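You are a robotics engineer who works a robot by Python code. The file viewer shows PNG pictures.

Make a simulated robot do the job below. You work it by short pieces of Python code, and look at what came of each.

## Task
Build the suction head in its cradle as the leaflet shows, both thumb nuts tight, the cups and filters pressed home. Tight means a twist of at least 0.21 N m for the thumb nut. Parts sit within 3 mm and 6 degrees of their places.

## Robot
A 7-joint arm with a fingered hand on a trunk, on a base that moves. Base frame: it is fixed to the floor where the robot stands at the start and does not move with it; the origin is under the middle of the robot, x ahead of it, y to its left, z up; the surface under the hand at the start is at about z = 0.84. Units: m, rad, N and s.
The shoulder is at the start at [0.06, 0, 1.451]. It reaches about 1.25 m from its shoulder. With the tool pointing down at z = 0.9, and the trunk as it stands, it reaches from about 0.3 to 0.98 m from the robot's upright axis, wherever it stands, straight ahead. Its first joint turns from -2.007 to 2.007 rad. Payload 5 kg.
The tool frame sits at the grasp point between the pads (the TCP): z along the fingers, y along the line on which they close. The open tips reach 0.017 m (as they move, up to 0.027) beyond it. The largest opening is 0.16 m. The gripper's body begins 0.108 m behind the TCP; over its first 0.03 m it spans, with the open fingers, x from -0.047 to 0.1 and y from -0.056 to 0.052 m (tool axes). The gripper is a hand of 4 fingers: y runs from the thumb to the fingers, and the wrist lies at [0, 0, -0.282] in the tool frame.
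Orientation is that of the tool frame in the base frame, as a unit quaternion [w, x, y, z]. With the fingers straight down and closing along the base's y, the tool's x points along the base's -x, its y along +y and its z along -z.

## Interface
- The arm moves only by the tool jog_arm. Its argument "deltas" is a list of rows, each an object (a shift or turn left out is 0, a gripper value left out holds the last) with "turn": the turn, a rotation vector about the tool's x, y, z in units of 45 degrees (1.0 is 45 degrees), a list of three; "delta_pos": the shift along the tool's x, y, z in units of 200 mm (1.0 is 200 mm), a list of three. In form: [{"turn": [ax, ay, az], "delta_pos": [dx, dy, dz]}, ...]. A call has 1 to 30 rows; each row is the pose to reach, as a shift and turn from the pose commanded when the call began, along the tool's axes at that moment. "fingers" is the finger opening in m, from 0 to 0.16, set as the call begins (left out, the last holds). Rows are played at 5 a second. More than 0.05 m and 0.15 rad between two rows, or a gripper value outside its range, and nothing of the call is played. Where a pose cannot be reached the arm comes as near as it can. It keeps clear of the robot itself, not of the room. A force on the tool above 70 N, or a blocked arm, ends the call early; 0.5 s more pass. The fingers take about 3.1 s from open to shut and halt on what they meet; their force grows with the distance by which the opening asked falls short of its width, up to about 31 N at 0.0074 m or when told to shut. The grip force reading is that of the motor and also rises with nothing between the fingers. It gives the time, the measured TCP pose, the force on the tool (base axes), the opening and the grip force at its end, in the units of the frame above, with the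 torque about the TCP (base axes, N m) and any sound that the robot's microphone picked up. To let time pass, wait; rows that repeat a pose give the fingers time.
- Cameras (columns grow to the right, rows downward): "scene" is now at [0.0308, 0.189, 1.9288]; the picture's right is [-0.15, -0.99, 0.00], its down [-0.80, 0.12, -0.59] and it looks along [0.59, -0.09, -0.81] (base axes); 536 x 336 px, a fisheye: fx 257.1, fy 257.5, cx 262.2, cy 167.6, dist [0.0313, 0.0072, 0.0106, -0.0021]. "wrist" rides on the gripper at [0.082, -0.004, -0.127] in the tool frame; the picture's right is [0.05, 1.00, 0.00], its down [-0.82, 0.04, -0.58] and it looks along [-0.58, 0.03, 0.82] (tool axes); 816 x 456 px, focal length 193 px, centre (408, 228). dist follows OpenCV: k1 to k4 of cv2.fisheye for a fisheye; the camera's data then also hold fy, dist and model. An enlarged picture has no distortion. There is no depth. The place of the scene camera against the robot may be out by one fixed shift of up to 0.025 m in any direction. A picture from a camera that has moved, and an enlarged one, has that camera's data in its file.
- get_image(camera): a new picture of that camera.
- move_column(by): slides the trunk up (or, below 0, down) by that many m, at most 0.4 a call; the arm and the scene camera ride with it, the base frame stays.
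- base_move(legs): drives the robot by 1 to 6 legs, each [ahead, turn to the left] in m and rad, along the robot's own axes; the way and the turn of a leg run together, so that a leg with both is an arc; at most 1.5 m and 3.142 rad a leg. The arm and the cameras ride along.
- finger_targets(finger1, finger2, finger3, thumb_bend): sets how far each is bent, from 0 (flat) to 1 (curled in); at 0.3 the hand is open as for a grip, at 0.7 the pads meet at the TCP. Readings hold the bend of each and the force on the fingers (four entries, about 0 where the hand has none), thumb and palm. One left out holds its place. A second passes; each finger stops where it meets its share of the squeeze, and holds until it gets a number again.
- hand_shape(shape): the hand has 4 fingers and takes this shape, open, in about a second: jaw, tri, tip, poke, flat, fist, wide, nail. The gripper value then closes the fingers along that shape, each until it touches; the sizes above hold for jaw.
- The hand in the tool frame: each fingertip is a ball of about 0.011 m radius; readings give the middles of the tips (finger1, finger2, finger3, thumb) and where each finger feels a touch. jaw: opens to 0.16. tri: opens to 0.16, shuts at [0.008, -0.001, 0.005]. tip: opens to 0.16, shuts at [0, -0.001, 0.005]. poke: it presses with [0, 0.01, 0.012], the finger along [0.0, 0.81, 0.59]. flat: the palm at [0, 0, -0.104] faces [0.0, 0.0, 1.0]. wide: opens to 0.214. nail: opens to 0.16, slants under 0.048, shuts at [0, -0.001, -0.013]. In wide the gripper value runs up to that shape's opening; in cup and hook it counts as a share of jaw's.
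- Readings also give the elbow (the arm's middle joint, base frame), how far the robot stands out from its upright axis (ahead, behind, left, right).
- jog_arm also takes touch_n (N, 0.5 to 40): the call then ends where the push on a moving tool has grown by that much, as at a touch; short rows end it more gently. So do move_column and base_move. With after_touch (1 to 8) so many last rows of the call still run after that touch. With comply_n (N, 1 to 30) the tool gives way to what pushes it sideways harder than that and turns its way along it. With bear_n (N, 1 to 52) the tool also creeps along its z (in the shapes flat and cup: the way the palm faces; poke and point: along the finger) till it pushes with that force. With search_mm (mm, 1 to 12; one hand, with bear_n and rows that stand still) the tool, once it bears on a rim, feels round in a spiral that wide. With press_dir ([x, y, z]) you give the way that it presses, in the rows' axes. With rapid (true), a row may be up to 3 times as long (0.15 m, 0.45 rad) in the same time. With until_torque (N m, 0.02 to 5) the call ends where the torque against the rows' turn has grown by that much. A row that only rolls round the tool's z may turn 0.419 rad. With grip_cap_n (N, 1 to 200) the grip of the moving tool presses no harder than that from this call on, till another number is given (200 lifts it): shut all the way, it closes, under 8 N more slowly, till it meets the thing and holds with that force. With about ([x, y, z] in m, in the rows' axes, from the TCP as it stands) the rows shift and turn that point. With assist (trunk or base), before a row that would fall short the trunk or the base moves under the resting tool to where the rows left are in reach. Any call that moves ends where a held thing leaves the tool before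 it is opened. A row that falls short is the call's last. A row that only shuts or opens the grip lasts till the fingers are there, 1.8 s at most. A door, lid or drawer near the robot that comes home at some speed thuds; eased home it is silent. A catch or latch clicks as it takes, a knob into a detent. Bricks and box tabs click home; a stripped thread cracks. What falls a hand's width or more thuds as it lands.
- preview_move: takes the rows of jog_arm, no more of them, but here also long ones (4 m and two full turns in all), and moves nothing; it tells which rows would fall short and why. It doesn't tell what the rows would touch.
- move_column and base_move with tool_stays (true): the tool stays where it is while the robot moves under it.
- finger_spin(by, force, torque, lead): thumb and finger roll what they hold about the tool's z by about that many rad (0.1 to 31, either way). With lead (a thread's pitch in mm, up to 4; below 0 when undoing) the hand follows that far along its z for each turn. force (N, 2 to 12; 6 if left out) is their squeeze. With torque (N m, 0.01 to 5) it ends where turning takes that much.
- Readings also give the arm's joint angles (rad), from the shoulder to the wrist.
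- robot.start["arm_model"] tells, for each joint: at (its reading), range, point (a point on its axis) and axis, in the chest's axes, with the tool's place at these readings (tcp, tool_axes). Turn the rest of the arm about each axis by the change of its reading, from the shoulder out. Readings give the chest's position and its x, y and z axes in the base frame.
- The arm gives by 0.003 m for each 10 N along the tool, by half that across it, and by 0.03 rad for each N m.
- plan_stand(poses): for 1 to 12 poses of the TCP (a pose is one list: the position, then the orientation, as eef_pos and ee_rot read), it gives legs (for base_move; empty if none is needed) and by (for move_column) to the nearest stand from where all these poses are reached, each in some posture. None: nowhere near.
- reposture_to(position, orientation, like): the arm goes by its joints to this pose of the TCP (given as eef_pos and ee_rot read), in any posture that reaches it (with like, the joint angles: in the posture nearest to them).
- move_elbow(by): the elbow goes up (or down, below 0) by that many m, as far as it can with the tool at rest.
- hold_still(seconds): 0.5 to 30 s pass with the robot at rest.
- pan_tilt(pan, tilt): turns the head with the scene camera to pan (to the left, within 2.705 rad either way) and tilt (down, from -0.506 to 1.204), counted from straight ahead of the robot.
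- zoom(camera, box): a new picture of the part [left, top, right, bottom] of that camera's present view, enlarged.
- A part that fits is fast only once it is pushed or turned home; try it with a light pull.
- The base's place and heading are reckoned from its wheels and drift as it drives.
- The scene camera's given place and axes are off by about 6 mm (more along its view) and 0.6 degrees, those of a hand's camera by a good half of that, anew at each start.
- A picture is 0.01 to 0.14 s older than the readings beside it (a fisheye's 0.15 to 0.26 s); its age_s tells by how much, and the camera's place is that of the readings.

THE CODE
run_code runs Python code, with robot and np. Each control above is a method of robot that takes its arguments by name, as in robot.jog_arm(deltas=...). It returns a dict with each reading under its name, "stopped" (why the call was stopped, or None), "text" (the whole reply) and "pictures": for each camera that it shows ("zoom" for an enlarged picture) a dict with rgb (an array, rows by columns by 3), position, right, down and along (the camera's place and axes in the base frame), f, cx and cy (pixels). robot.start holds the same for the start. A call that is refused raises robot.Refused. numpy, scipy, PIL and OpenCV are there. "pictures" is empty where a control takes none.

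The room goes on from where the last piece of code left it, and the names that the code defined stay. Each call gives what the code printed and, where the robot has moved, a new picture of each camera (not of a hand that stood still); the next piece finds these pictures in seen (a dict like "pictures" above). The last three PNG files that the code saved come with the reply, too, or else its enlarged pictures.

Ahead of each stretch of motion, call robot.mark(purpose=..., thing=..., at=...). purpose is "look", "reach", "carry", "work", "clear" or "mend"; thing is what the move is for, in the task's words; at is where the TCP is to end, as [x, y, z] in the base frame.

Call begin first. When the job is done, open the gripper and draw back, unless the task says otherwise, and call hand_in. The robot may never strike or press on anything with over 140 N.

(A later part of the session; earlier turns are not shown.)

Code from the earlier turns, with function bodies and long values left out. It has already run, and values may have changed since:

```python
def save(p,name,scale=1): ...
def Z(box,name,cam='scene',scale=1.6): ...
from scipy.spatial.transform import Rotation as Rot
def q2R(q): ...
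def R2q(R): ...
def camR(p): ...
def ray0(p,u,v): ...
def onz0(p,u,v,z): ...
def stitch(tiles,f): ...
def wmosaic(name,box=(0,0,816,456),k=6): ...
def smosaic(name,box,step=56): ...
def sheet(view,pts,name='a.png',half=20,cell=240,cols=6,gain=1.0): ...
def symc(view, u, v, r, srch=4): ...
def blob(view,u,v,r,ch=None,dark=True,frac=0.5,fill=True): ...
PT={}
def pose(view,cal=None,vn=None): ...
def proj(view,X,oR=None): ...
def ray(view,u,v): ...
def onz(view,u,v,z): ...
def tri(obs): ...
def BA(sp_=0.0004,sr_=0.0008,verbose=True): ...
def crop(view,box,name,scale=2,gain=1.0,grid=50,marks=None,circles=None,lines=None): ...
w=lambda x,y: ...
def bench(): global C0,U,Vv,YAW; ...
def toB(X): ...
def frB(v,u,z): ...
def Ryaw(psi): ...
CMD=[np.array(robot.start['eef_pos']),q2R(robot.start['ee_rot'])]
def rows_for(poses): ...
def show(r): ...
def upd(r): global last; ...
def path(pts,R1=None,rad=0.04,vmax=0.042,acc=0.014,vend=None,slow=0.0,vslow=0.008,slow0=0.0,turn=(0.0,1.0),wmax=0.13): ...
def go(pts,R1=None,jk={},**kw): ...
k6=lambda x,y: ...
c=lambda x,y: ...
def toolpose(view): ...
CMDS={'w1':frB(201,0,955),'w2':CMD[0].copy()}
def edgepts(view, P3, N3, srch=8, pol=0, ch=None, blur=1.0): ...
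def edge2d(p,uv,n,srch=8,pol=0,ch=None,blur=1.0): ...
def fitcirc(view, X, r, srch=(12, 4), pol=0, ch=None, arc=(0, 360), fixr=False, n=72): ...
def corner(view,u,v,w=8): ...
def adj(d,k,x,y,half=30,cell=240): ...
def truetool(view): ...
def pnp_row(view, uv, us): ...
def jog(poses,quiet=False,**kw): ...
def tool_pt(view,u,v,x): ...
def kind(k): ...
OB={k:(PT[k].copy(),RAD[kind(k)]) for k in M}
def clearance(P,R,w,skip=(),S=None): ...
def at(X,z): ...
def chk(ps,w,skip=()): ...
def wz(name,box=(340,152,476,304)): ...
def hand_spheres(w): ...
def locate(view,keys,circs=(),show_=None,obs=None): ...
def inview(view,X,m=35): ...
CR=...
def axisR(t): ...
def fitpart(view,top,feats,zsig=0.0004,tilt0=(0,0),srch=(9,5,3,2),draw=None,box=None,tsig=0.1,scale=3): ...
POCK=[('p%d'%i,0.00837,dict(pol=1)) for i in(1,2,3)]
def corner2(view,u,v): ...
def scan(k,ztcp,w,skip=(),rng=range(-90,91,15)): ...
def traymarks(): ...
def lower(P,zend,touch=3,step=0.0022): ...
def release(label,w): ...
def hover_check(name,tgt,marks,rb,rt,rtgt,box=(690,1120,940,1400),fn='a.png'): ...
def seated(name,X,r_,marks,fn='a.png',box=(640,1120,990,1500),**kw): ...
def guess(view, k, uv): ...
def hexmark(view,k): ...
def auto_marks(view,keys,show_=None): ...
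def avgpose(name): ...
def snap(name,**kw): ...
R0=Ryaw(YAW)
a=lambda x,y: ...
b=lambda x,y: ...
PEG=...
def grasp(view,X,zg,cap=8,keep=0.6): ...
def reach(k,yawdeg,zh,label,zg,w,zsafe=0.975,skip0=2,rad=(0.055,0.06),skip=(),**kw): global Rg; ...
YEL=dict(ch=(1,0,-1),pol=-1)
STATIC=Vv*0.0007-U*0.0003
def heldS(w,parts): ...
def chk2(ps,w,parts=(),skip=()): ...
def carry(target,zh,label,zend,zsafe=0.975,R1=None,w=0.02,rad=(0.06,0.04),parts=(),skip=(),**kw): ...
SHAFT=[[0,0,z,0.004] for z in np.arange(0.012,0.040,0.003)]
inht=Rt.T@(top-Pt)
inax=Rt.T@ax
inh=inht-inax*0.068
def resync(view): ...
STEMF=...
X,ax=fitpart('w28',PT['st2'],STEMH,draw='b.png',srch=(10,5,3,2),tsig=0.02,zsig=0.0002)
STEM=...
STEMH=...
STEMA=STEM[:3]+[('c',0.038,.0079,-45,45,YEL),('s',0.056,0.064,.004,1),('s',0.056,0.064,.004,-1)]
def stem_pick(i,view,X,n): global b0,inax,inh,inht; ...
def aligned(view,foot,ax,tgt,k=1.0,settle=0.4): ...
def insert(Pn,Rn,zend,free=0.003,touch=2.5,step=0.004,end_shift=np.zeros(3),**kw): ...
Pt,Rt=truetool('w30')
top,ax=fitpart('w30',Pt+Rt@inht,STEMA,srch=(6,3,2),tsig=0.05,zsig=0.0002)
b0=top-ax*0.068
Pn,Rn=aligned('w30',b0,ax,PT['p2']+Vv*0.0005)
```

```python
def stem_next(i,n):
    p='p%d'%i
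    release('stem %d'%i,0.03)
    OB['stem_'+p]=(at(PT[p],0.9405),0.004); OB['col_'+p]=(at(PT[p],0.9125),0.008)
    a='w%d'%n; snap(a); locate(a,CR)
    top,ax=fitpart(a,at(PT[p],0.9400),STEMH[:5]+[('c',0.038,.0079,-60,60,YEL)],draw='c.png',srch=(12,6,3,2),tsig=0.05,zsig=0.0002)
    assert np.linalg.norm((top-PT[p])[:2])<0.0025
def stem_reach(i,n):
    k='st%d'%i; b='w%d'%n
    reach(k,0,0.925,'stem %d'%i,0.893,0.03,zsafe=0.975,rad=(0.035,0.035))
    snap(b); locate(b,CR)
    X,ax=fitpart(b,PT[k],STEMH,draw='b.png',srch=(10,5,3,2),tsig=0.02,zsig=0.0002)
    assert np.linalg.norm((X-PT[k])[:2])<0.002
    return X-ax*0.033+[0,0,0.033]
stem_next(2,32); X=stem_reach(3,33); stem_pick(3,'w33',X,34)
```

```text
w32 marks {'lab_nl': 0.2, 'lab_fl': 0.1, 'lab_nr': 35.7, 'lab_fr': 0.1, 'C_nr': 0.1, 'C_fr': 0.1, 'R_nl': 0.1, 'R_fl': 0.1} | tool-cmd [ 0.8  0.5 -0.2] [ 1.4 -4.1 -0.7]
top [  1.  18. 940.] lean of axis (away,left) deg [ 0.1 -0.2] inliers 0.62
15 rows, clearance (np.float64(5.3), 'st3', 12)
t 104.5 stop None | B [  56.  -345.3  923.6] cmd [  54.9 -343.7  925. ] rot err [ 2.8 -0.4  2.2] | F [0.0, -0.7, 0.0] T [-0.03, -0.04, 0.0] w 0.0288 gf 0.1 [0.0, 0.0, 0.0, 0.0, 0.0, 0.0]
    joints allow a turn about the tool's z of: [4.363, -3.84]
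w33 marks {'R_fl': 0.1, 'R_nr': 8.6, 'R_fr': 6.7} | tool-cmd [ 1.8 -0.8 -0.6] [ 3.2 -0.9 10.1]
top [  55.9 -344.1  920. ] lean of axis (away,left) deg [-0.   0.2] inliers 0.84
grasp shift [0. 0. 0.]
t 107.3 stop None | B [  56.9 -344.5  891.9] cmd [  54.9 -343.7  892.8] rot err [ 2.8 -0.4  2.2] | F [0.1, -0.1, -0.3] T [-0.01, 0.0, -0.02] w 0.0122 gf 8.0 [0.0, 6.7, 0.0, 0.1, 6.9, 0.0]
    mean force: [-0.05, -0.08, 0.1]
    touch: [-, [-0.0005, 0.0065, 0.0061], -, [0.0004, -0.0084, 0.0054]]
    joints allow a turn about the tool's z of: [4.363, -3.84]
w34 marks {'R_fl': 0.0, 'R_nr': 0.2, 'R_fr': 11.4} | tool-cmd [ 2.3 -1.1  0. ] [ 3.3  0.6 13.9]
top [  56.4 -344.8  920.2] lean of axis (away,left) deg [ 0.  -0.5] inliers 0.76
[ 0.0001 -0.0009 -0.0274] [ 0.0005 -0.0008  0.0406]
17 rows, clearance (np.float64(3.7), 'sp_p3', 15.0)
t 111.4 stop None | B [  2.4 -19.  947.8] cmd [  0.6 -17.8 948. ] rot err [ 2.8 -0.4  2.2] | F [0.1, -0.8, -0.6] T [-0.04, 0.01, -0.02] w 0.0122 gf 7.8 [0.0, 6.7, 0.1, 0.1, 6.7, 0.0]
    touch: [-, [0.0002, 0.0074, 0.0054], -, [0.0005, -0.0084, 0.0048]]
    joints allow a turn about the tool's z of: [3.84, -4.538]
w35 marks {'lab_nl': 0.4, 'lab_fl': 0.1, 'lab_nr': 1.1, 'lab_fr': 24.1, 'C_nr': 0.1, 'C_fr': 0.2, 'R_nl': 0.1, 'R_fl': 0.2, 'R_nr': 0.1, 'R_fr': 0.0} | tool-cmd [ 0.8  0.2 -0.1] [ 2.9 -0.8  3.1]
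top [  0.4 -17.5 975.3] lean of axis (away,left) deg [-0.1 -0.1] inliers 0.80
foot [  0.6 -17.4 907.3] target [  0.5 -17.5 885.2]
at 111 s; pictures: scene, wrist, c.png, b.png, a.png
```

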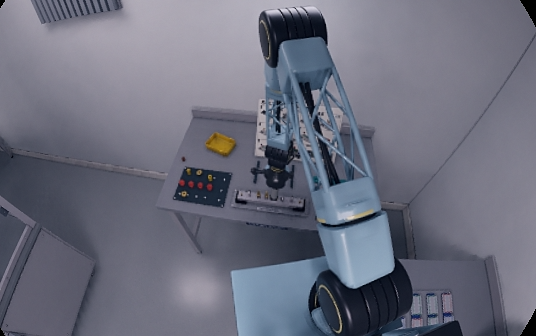

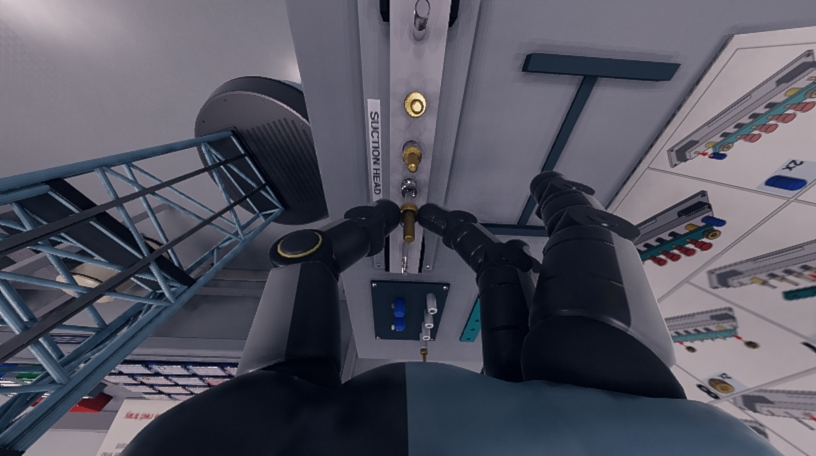

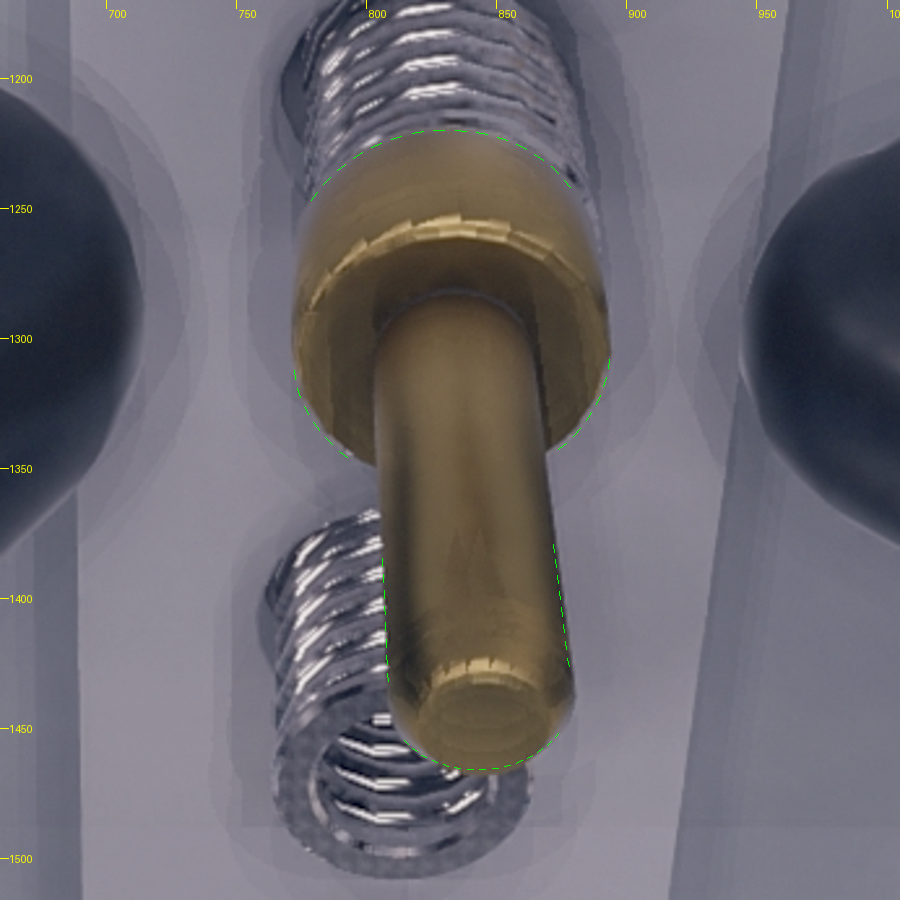

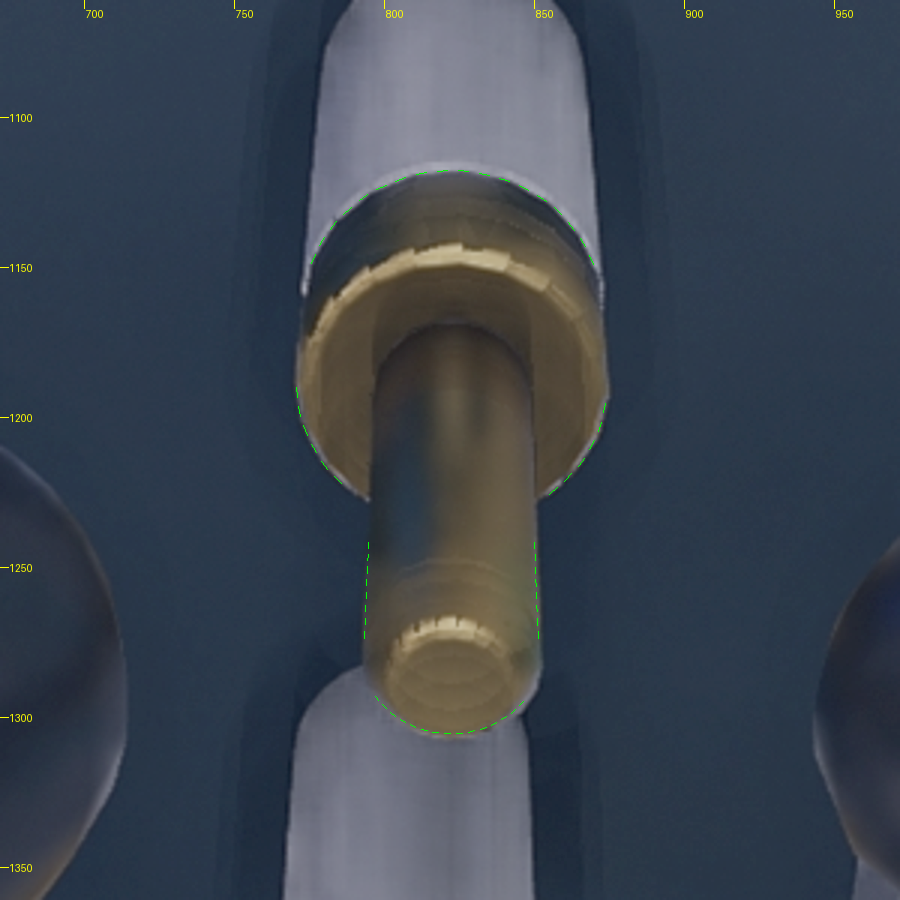

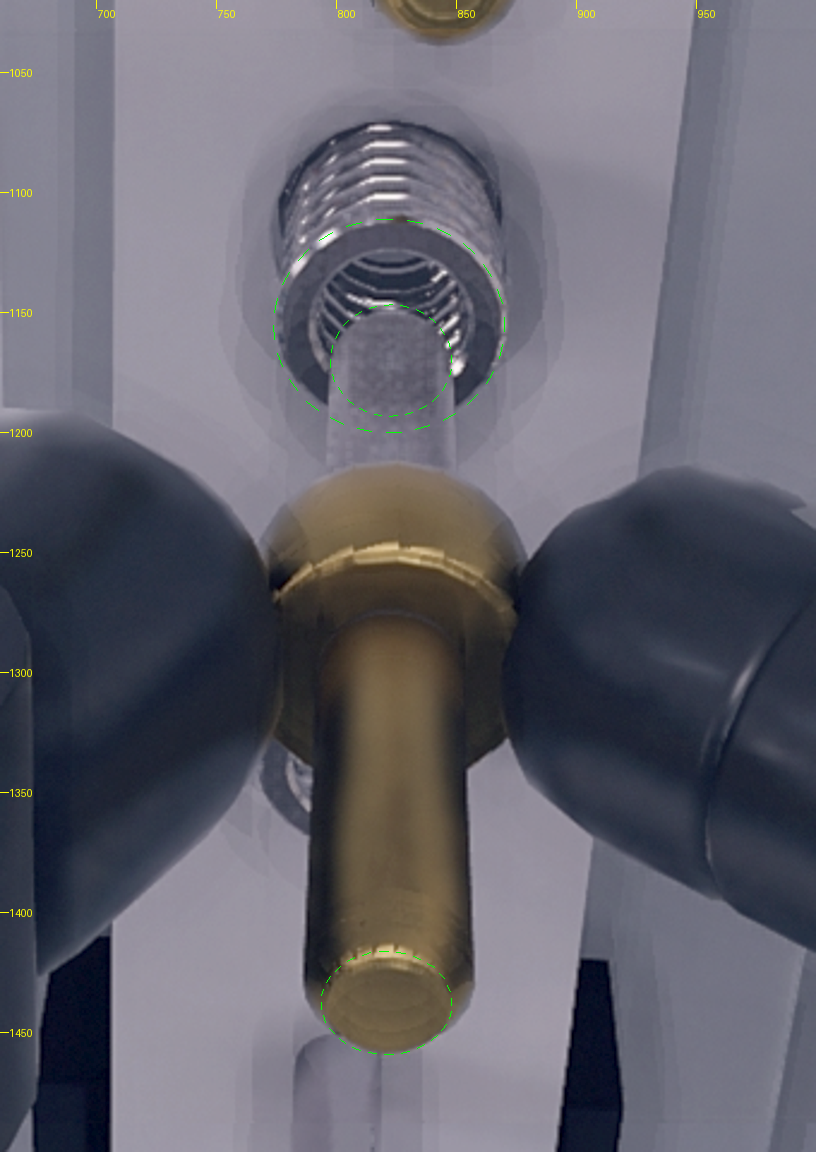

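```python
r=lower(CMD[0],0.9128,touch=2.5,step=0.004)
assert r['eef_pos'][2]<0.9155
stem_next(3,36)
if r['stopped']: resync('w36')
for k in('P1','P2','P3'):
    X,rr,q=fitcirc('w28',PT[k],0.0047,ch=(-1,1,0),pol=1) if inview('w28',PT[k]) else (PT[k],0,0); print(k,toB(X),rr,q)
_locate=locate
def locate(view,keys,circs=(),**kw):
    if toB(CMDS[view])[1]<-200 and 'plate_taken' not in globals(): circs=list(circs)+[(k,0.0047,dict(ch=(-1,1,0),pol=1)) for k in('P1','P2','P3','P4','P5','P6')]
    return _locate(view,keys,circs,**kw)
X=stem_reach(4,37); stem_pick(4,'w37',X,38)
```

```text
t 113.7 stop None | B [  1.4 -18.5 913.7] cmd [  0.6 -17.8 912.8] rot err [ 2.8 -0.4  2.2] | F [-0.6, -0.1, -0.6] T [-0.04, 0.03, 0.02] w 0.0124 gf 7.4 [0.0, 7.1, 0.0, 0.0, 7.2, 0.0]
    touch: [-, [0.0001, 0.0063, 0.0056], -, [-0.0001, -0.0092, 0.0035]]
    joints allow a turn about the tool's z of: [3.84, -4.712]
w36 marks {'lab_nl': 0.4, 'lab_fl': 0.3, 'lab_nr': 23.9, 'lab_fr': 5.4, 'C_nr': 0.1, 'C_fr': 0.0, 'R_nl': 0.1, 'R_fl': 0.1, 'R_nr': 0.0, 'R_fr': 0.2} | tool-cmd [ 0.4 -0.2  0.3] [ 2.9 -2.   2.8]
top [  0.4 -18.5 940. ] lean of axis (away,left) deg [ 0.  -0.5] inliers 0.59
P1 [ 162.9 -210.6  851.4] 0 0
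P2 [ 162.8 -252.6  851.4] 0.004790212125301626 0.8888888888888888
P3 [ 162.8 -288.6  851.4] 0.004782844142299573 0.9861111111111112
15 rows, clearance (np.float64(5.3), 'st4', 12)
t 118.8 stop None | B [  55.4 -392.3  922.5] cmd [  54.9 -391.7  925. ] rot err [ 2.8 -0.4  2.2] | F [-0.3, -1.2, -0.2] T [0.02, 0.01, -0.03] w 0.0296 gf 0.0 [0.0, 0.0, 0.1, 0.0, 0.0, 0.0]
    joints allow a turn about the tool's z of: [4.363, -3.84]
w37 marks {'R_nr': 0.1, 'R_fr': 0.1, 'P5': 0.1, 'P6': 0.1} | tool-cmd [-0.2 -0.5  0.1] [2.9 0.1 3.4]
top [  54.9 -391.9  920. ] lean of axis (away,left) deg [-0.   0.2] inliers 0.94
grasp shift [ 0.3 -0.   0. ]
t 121.9 stop None | B [  55.  -392.7  891.7] cmd [  55.2 -391.7  892.8] rot err [ 4.  -2.   2.2] | F [1.2, 0.3, 0.7] T [-0.04, -0.04, -0.03] w 0.0117 gf 8.6 [0.1, 7.2, 0.0, 0.0, 6.7, 0.1]
    mean force: [0.38, 0.21, 0.03]
    touch: [-, [-0.0002, 0.0079, 0.0055], -, [0.0002, -0.0089, 0.0039]]
    joints allow a turn about the tool's z of: [4.363, -3.84]
w38 marks {'R_nr': 0.1, 'R_fr': 31.5, 'P6': 0.0} | tool-cmd [-0.4 -0.4 -0.4] [ 3.6 -1.4  2.7]
top [  54.2 -392.7  920.2] lean of axis (away,left) deg [-0.4 -0.9] inliers 0.77
[-0.0005 -0.0006 -0.0278] [ 0.0003 -0.0001  0.0402]
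17 rows, clearance (np.float64(3.7), 'sp_p4', 15.0)
t 125.8 stop None | B [  1.3 -55.  946.3] cmd [ -0.1 -53.5 948. ] rot err [ 2.8 -0.4  2.2] | F [-0.4, -0.6, 0.3] T [-0.04, 0.02, 0.02] w 0.0115 gf 7.9 [0.1, 6.9, 0.0, 0.1, 7.0, 0.0]
    touch: [-, [-0.0002, 0.0071, 0.0059], -, [0.0001, -0.0094, 0.0037]]
    joints allow a turn about the tool's z of: [4.014, -4.538]
w39 marks {'lab_nl': 0.3, 'lab_fl': 0.2, 'lab_nr': 0.2, 'lab_fr': 0.1, 'C_nr': 15.9, 'C_fr': 0.0, 'R_nl': 0.1, 'R_fl': 0.1, 'R_nr': 0.1, 'R_fr': 0.1} | tool-cmd [ 1.3 -0.1 -0.3] [ 2.7 -0.9  2.6]
top [  0.7 -54.1 975.5] lean of axis (away,left) deg [ 0.4 -0.1] inliers 0.67
foot [  0.3 -53.9 907.5] target [  0.5 -53.5 885.3]
at 126 s; pictures: scene, wrist, c.png, b.png, a.png
```

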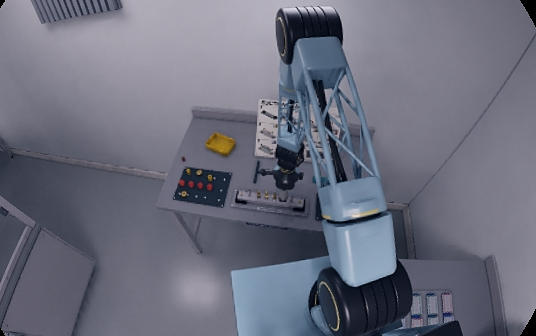

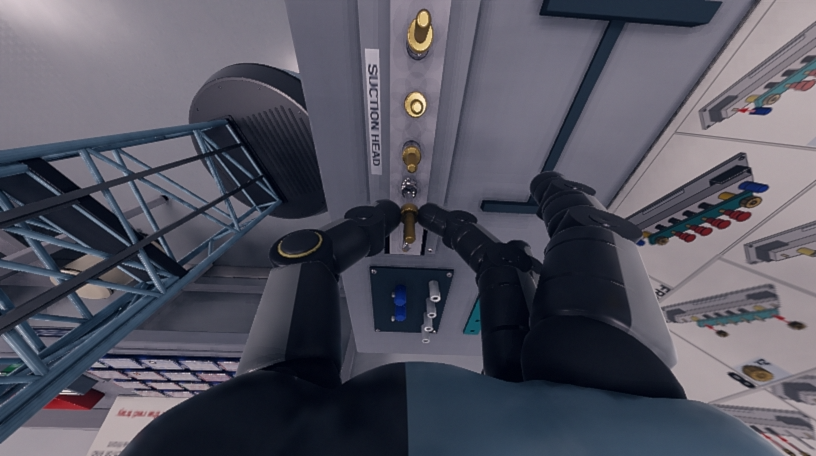

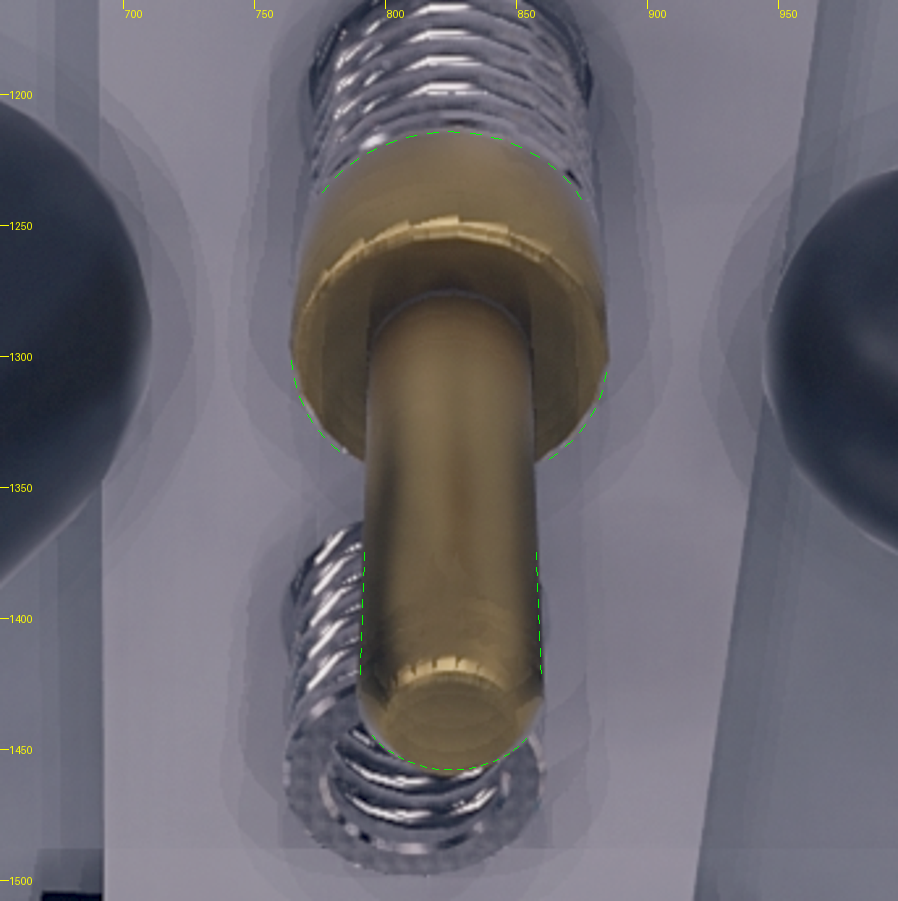

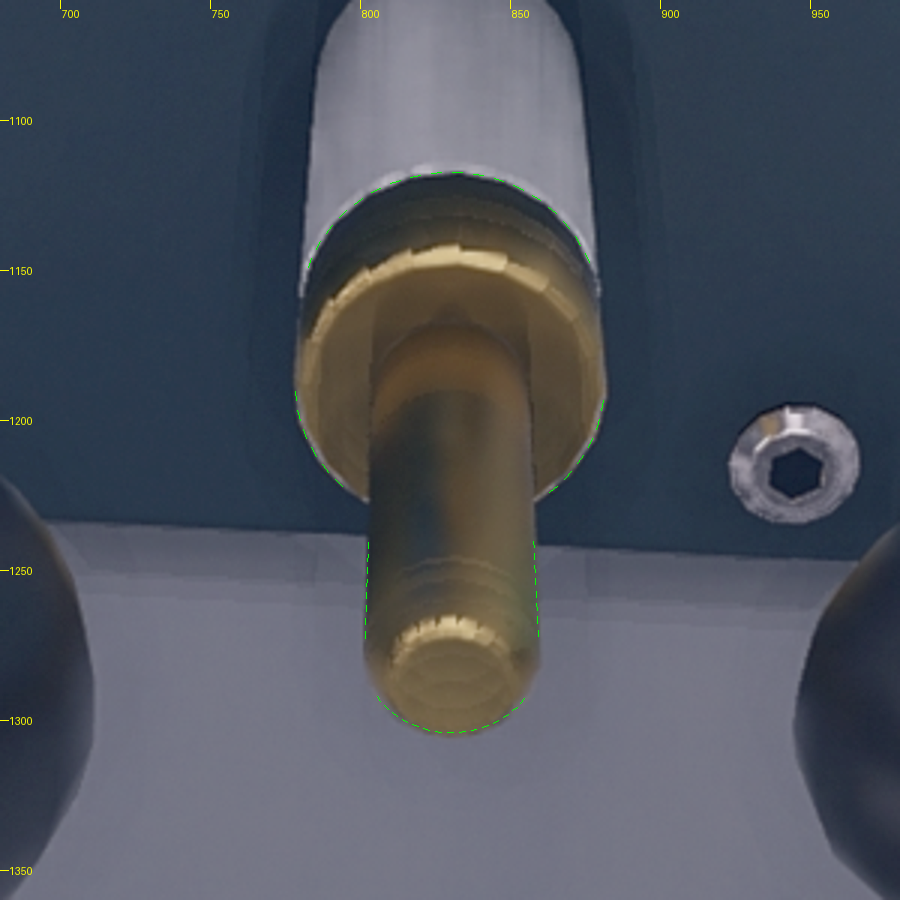

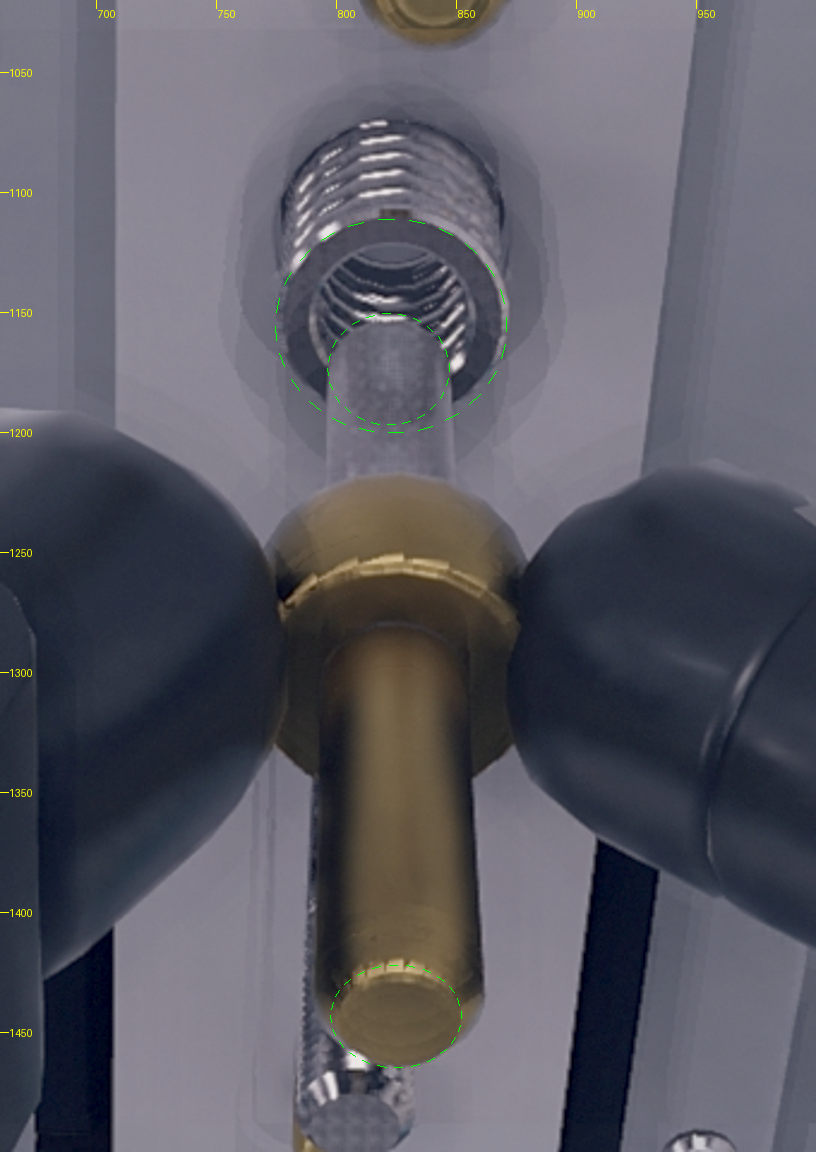

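```python
r=lower(CMD[0]+Vv*0.0003+U*0.0004,0.9126,touch=2.5,step=0.004)
assert r['eef_pos'][2]<0.9155
stem_next(4,40)
if r['stopped']: resync('w40')
scan('sc1',0.876,0.034,rng=range(-90,91,10)); scan('sc2',0.876,0.034,['sc1'],rng=range(-90,91,10))
```

```text
t 128.4 stop None | B [  0.4 -53.5 912.7] cmd [  0.2 -53.1 912.6] rot err [ 4.  -2.   2.2] | F [0.3, -0.2, 0.3] T [0.0, 0.01, 0.01] w 0.0115 gf 8.3 [0.1, 7.2, 0.0, 0.0, 6.9, 0.0]
    touch: [-, [-0.0007, 0.0073, 0.006], -, [-0.0002, -0.0089, 0.0036]]
    joints allow a turn about the tool's z of: [4.014, -6.109]
w40 marks {'lab_nl': 0.2, 'lab_fl': 0.3, 'lab_nr': 0.2, 'lab_fr': 0.1, 'C_nr': 0.1, 'C_fr': 0.1, 'R_nl': 0.1, 'R_fl': 0.0, 'R_nr': 0.1, 'R_fr': 0.1} | tool-cmd [ 0.6 -0.4  0.1] [ 3.2 -1.7  2.5]
top [  0.2 -54.8 940. ] lean of axis (away,left) deg [-0.2 -0.5] inliers 0.61
sc1 [(-90, '4.5', 'peg7'), (-80, '3.6', 'peg7'), (-70, '3.4', 'peg7'), (-60, '3.4', 'peg7'), (-50, '3.4', 'peg7'), (-40, '3.3', 'cup2'), (-30, '2.7', 'cup2'), (-20, '4.2', 'cup2'), (-10, '1.6', 'cup1'), (0, '-2.2', 'cup1'), (10, '-4.1', 'cup1'), (20, '-3.8', 'cup1'), (30, '-1.4', 'cup1'), (40, '2.8', 'cup1'), (50, '8.1', 'cup1'), (60, '-5.1', 'sc2'), (70, '-6.4', 'sc2'), (80, '7.4', 'peg7'), (90, '-5.1', 'sc2')]
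sc2 [(-90, '3.7', 'n2'), (-80, '3.7', 'n2'), (-70, '5.2', 'n2'), (-60, '8.2', 'n2'), (-50, '12.3', 'n2'), (-40, '17.0', 'n2'), (-30, '16.3', 'cup4'), (-20, '13.0', 'cup4'), (-10, '11.5', 'cup4'), (0, '12.0', 'cup4'), (10, '11.4', 'rusty'), (20, '5.0', 'rusty'), (30, '9.8', 'rusty'), (40, '11.4', 'rusty'), (50, '5.0', 'rusty'), (60, '9.8', 'rusty'), (70, '5.9', 'n2'), (80, '2.7', 'n2'), (90, '1.1', 'n2')]
at 130 s; pictures: scene, wrist, c.png
```

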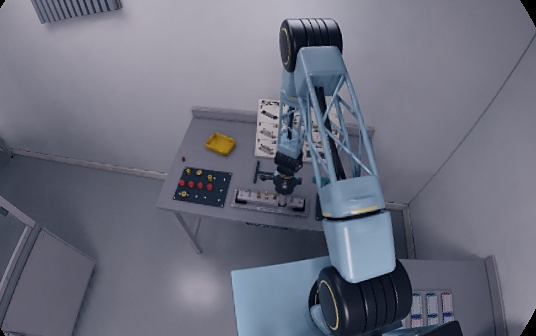

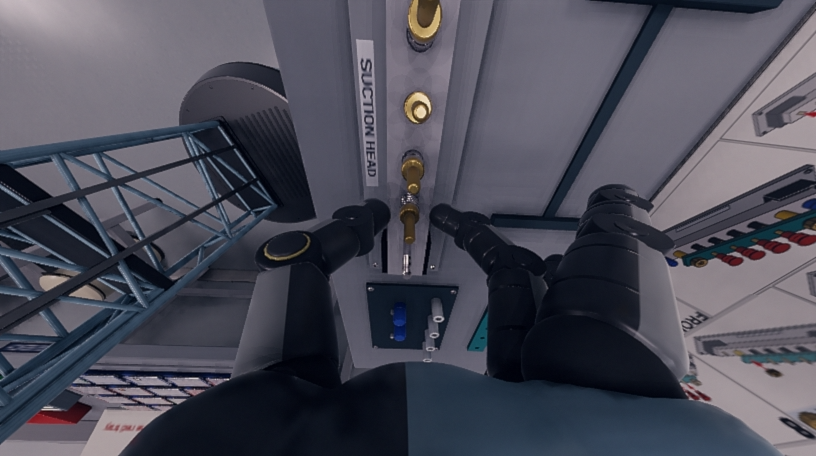

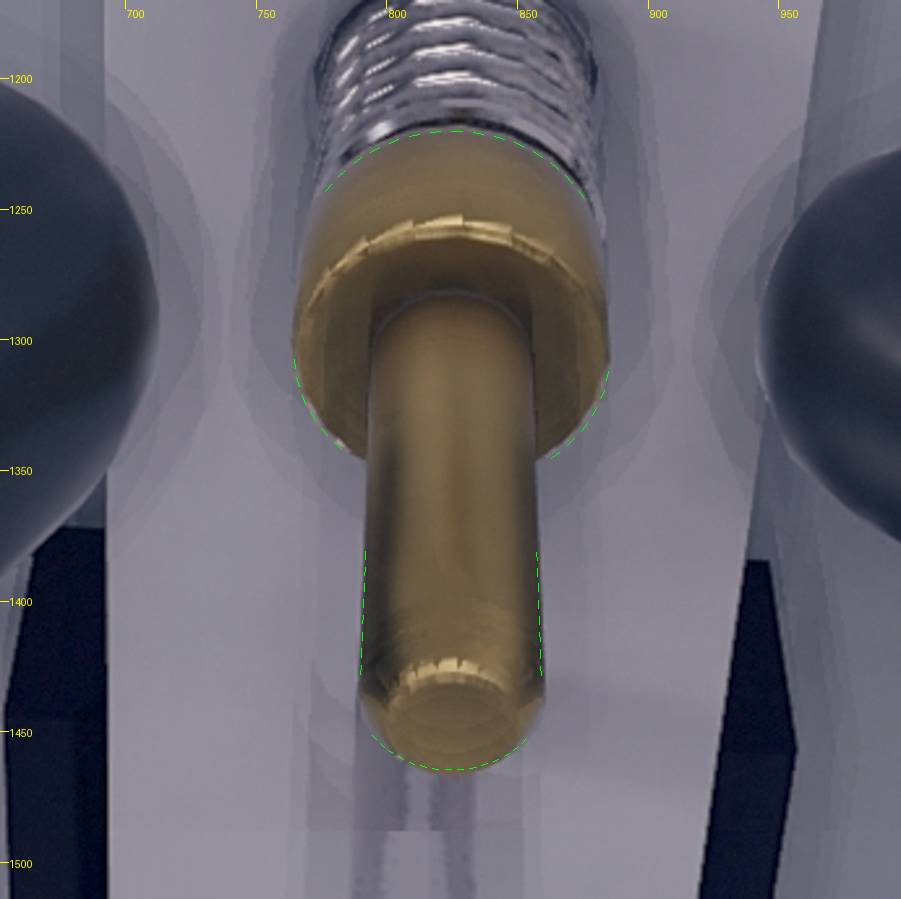

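```python
obs={}
for vw in('w17','w18','w30','w31','w32'):
    if vw in('w17',): locate(vw,CR,POCK[:1])
    X,rr,q=fitcirc(vw,at(PT['studL'],0.9341),0.003,srch=(10,4,3),pol=-1); obs[vw]=tuple(proj(vw,X)); print(vw,toB(X),round(rr*1000,2),q)
print(tri(obs)[0],toB(tri(obs)[0]))
crop('w7',(720,1380,900,1720),'a.png',2.6,1.5,grid=50,circles=[(at(PT['studR'],0.9341),0.003),(at(PT['studR'],0.8852),0.004)])
crop('w25',(720,440,960,1000),'b.png',1.8,1.5,grid=50,circles=[(at(PT['studL'],0.9341),0.003),(at(PT['studL'],0.8852),0.004),(at(PT['nipL'],0.8952),0.004),(at(PT['nipL'],0.8852),0.004)])
reach('sc1',-20,0.902,'spacer 1',0.877,0.032,zsafe=0.978,rad=(0.03,0.06))
snap('w41'); locate('w41',CR,traymarks())
X,rr,q=fitcirc('w41',PT['sc1'],0.0045,srch=(7,3),pol=1); print(toB(X),toB(PT['sc1']),rr,q)
crop('w41',(300,700,1300,1700),'c.png',1.0,1.4,grid=100,circles=[(X,0.009),(X-[0,0,0.027],0.009)],marks=PEG)
```

```text
w17 marks {'lab_nl': 0.1, 'lab_fl': 0.2, 'lab_nr': 12.8, 'lab_fr': 36.5, 'C_nr': 0.1, 'C_fr': 0.2, 'R_nl': 0.2, 'R_fl': 0.2, 'p1': 0.2} | tool-cmd [ 0.6 -0.3 -0.3] [-0.9  3.9 -0.3]
w17 [  0.5  96.4 934.1] 3.01 1.0
w18 [  0.6  96.4 934.1] 3.01 1.0
w30 [  0.6  96.5 934.1] 3.02 1.0
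w31 [  0.5  96.4 934.1] 3.02 1.0
w32 [  0.5  96.4 934.1] 3.02 1.0
[0.6176 0.1513 0.9338] [  0.6  96.4 933.8]
16 rows, clearance (np.float64(11.8), 'sc1', 13)
t 133.9 stop None | B [ 80.1 309.3 901.3] cmd [ 80.3 309.9 902. ] rot err [-0.9  1.8  3.4] | F [0.2, -0.3, -0.6] T [0.03, -0.01, -0.01] w 0.0307 gf 0.1 [0.0, 0.0, 0.0, 0.0, 0.1, 0.0]
    joints allow a turn about the tool's z of: [2.618, -4.712]
w41 marks {'lab_nl': 22.5, 'lab_fl': 15.1, 'lab_fr': 1.9, 'C_nl': 0.1, 'C_fl': 0.2, 'L_nr': 0.1, 'L_fr': 18.6, 'cup2': 0.2, 'cup3': 0.2, 'sc1': 0.2, 'n2': 2.2} | tool-cmd [ 1.  -0.1 -0.3] [-1.2  0.2  0.7]
[ 81.  309.6 876.7] [ 81.  309.6 876.7] 0.004438419920235796 1.0
at 134 s; pictures: scene, wrist, a.png, b.png, c.png
```

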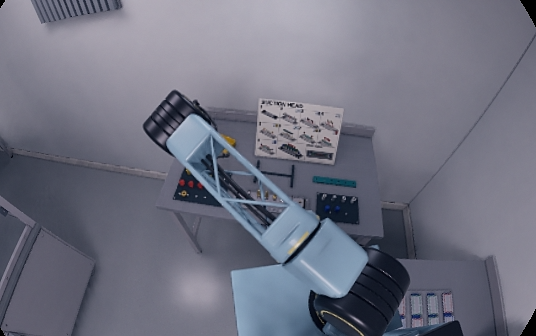

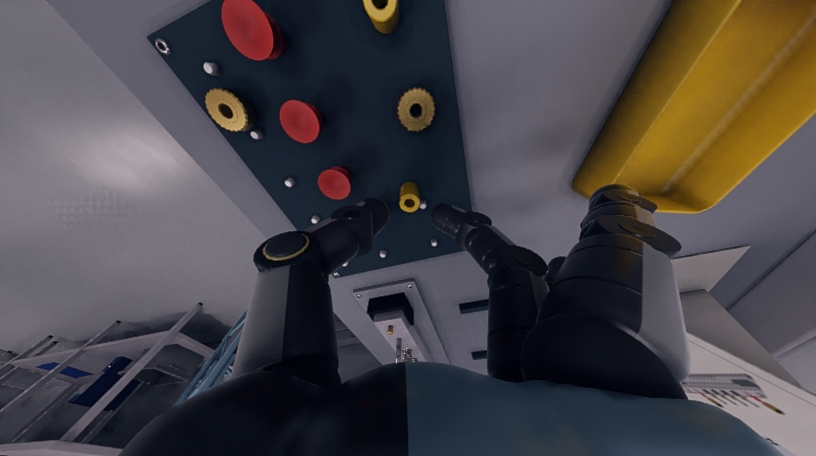

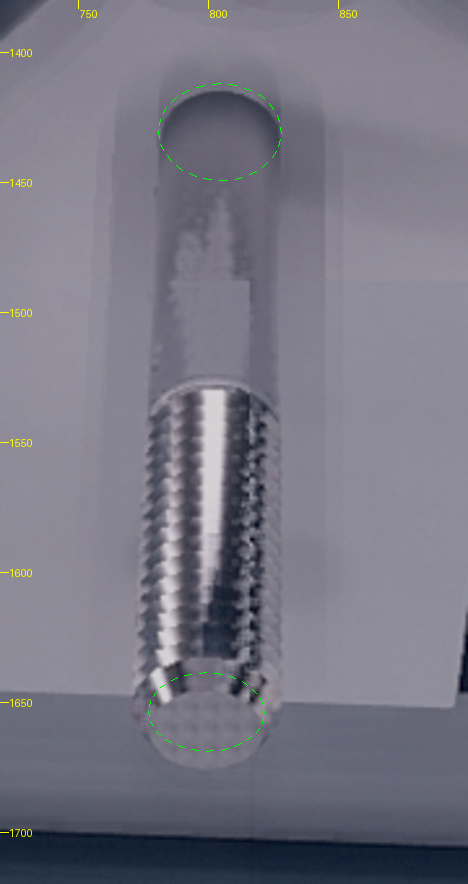

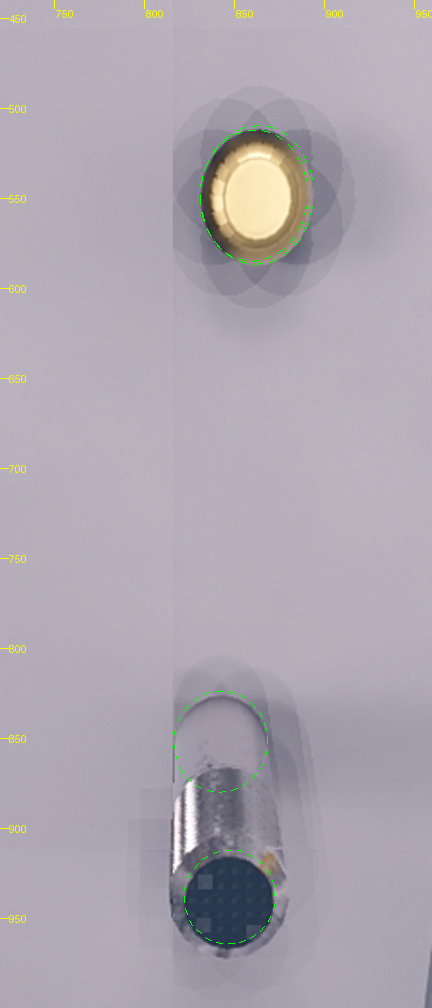

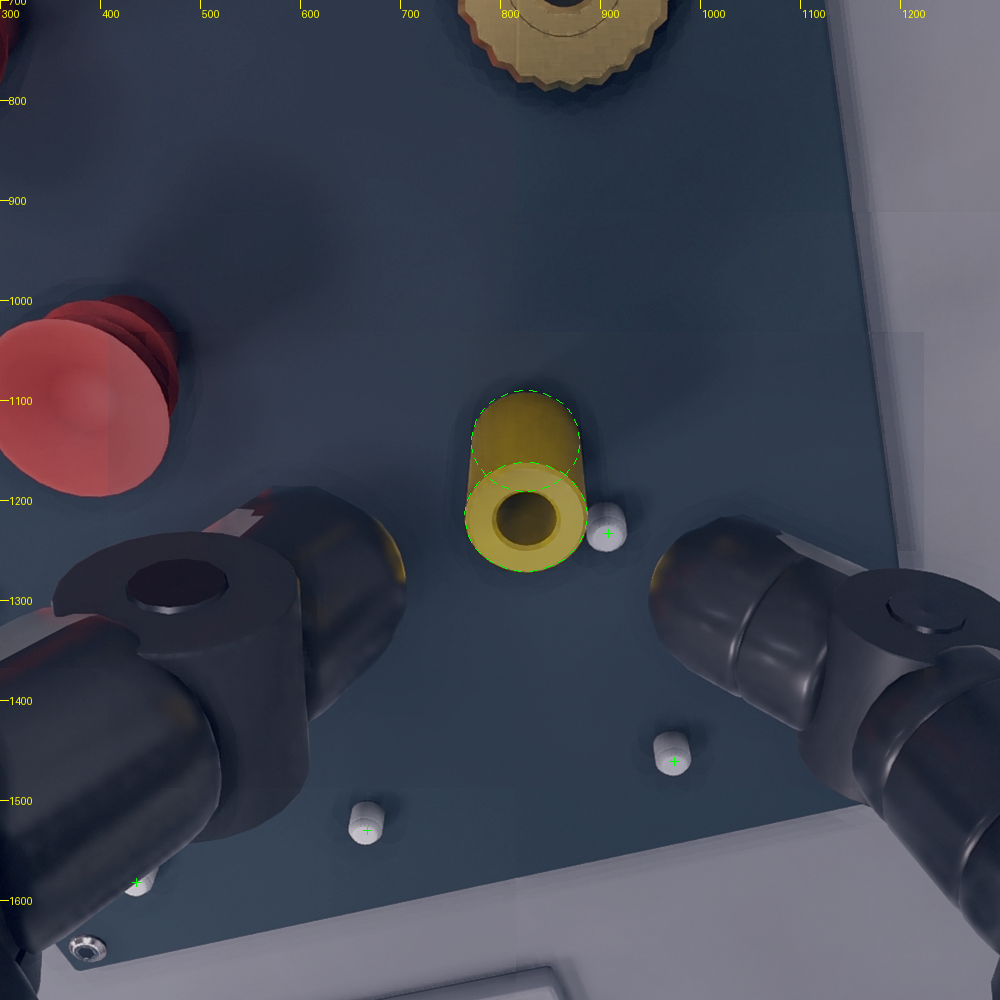

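```python
for n in 'LR': PT['stud'+n][2]=0.9352; OB['stud'+n]=(PT['stud'+n],0.004)
SPC=[('c',0.0005,.009,140,220,YEL),('c',0.0005,.0045,0,356,dict(ch=(1,1,0),pol=1)),('c',.0266,.009,-55,55,YEL)]
def spacer_pick(k,label,view,X,stud,n):
    global inh,inht,b0,ax
    r=grasp(view,X,0.877); OB.pop(k)
    assert r['finger forces'][1]>3 and r['gripper_width']>0.008
    a,b='w%d'%n,'w%d'%(n+1)
    snap(a); locate(a,CR,traymarks())
    top,ax=fitpart(a,X,SPC,srch=(14,6,3,2),zsig=0.0002,draw='b.png')
    Pt,Rt=truetool(a); inht=Rt.T@(top-Pt); inh=inht-Rt.T@ax*0.027; print(inht,inh)
    assert np.linalg.norm(inh[:2])<0.004
    carry(PT[stud]-at(R0@inh,0)-STATIC,0.9675,label,0.9125,zsafe=0.99,rad=(0.06,0.02),parts=[[0,0,z,0.009] for z in(0.005,0.012,0.019)]+[[0.006*c,0.006*s,0.025,0.003] for c,s in((1,0),(-1,0),(0,1),(0,-1))])
    snap(b); locate(b,CR); Pt,Rt=truetool(b)
    top,ax=fitpart(b,Pt+Rt@inht,SPC,srch=(6,3,2),zsig=0.0002); b0=top-ax*0.027
    print('foot',toB(b0),'target',toB(PT[stud]))
    crop(b,(660,980,1000,1460),'a.png',2.4,1.5,grid=50,circles=[(at(PT[stud],0.8852),0.004),(b0,0.009),(top,0.0045)])
spacer_pick('sc1','spacer 1','w41',X,'studR',42)
```

```text
grasp shift [ 0.1 -0.4  0. ]
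t 136.9 stop None | B [ 80.2 310.  876.2] cmd [ 80.4 309.5 877. ] rot err [0.  0.  0.7] | F [0.0, -0.1, -0.7] T [0.0, 0.02, -0.01] w 0.0129 gf 8.6 [0.0, 7.3, 0.0, 0.1, 7.3, 0.0]
    mean force: [-0.04, -0.14, 0.18]
    touch: [-, [0.0004, 0.0076, 0.0059], -, [-0.0004, -0.0093, 0.0039]]
    joints allow a turn about the tool's z of: [2.618, -4.712]
w42 marks {'lab_nl': 36.0, 'lab_fl': 23.6, 'C_nl': 0.3, 'C_fl': 0.1, 'L_nr': 14.5, 'L_fr': 27.0, 'cup2': 0.2, 'n2': 0.1} | tool-cmd [0.6 0.5 0.6] [-0.4 -0.5  0.8]
top [ 79.9 309.2 876.8] lean of axis (away,left) deg [ 1.3 -1.4] inliers 0.91
[-0.0012 -0.0008  0.0008] [-0.0007 -0.0017  0.0278]
18 rows, clearance (np.float64(4.3), 'studR', 16.0)
t 140.9 stop None | B [  1.2 -95.5 967.6] cmd [  1.5 -94.5 967.5] rot err [ 2.   4.  -2.2] | F [1.1, 0.8, 0.0] T [-0.01, -0.03, 0.0] w 0.013 gf 8.1 [0.0, 7.2, 0.0, 0.1, 7.2, 0.0]
    touch: [-, [-0.0001, 0.0065, 0.0059], -, [-0.0003, -0.0091, 0.0036]]
    joints allow a turn about the tool's z of: [4.014, -4.538]
w43 marks {'lab_nr': 0.2, 'lab_fr': 0.1, 'C_nr': 12.7, 'C_fr': 13.8, 'R_nl': 4.6, 'R_fl': 12.6, 'R_nr': 0.2, 'R_fr': 0.1} | tool-cmd [-0.5 -0.6 -0.2] [ 2.1  4.2 -2.9]
top [  0.2 -96.2 966.5] lean of axis (away,left) deg [ 2.6 -0.8] inliers 0.99
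foot [ -1.  -95.8 939.5] target [  0.5 -95.5 935.2]
at 141 s; pictures: scene, wrist, b.png, a.png
```

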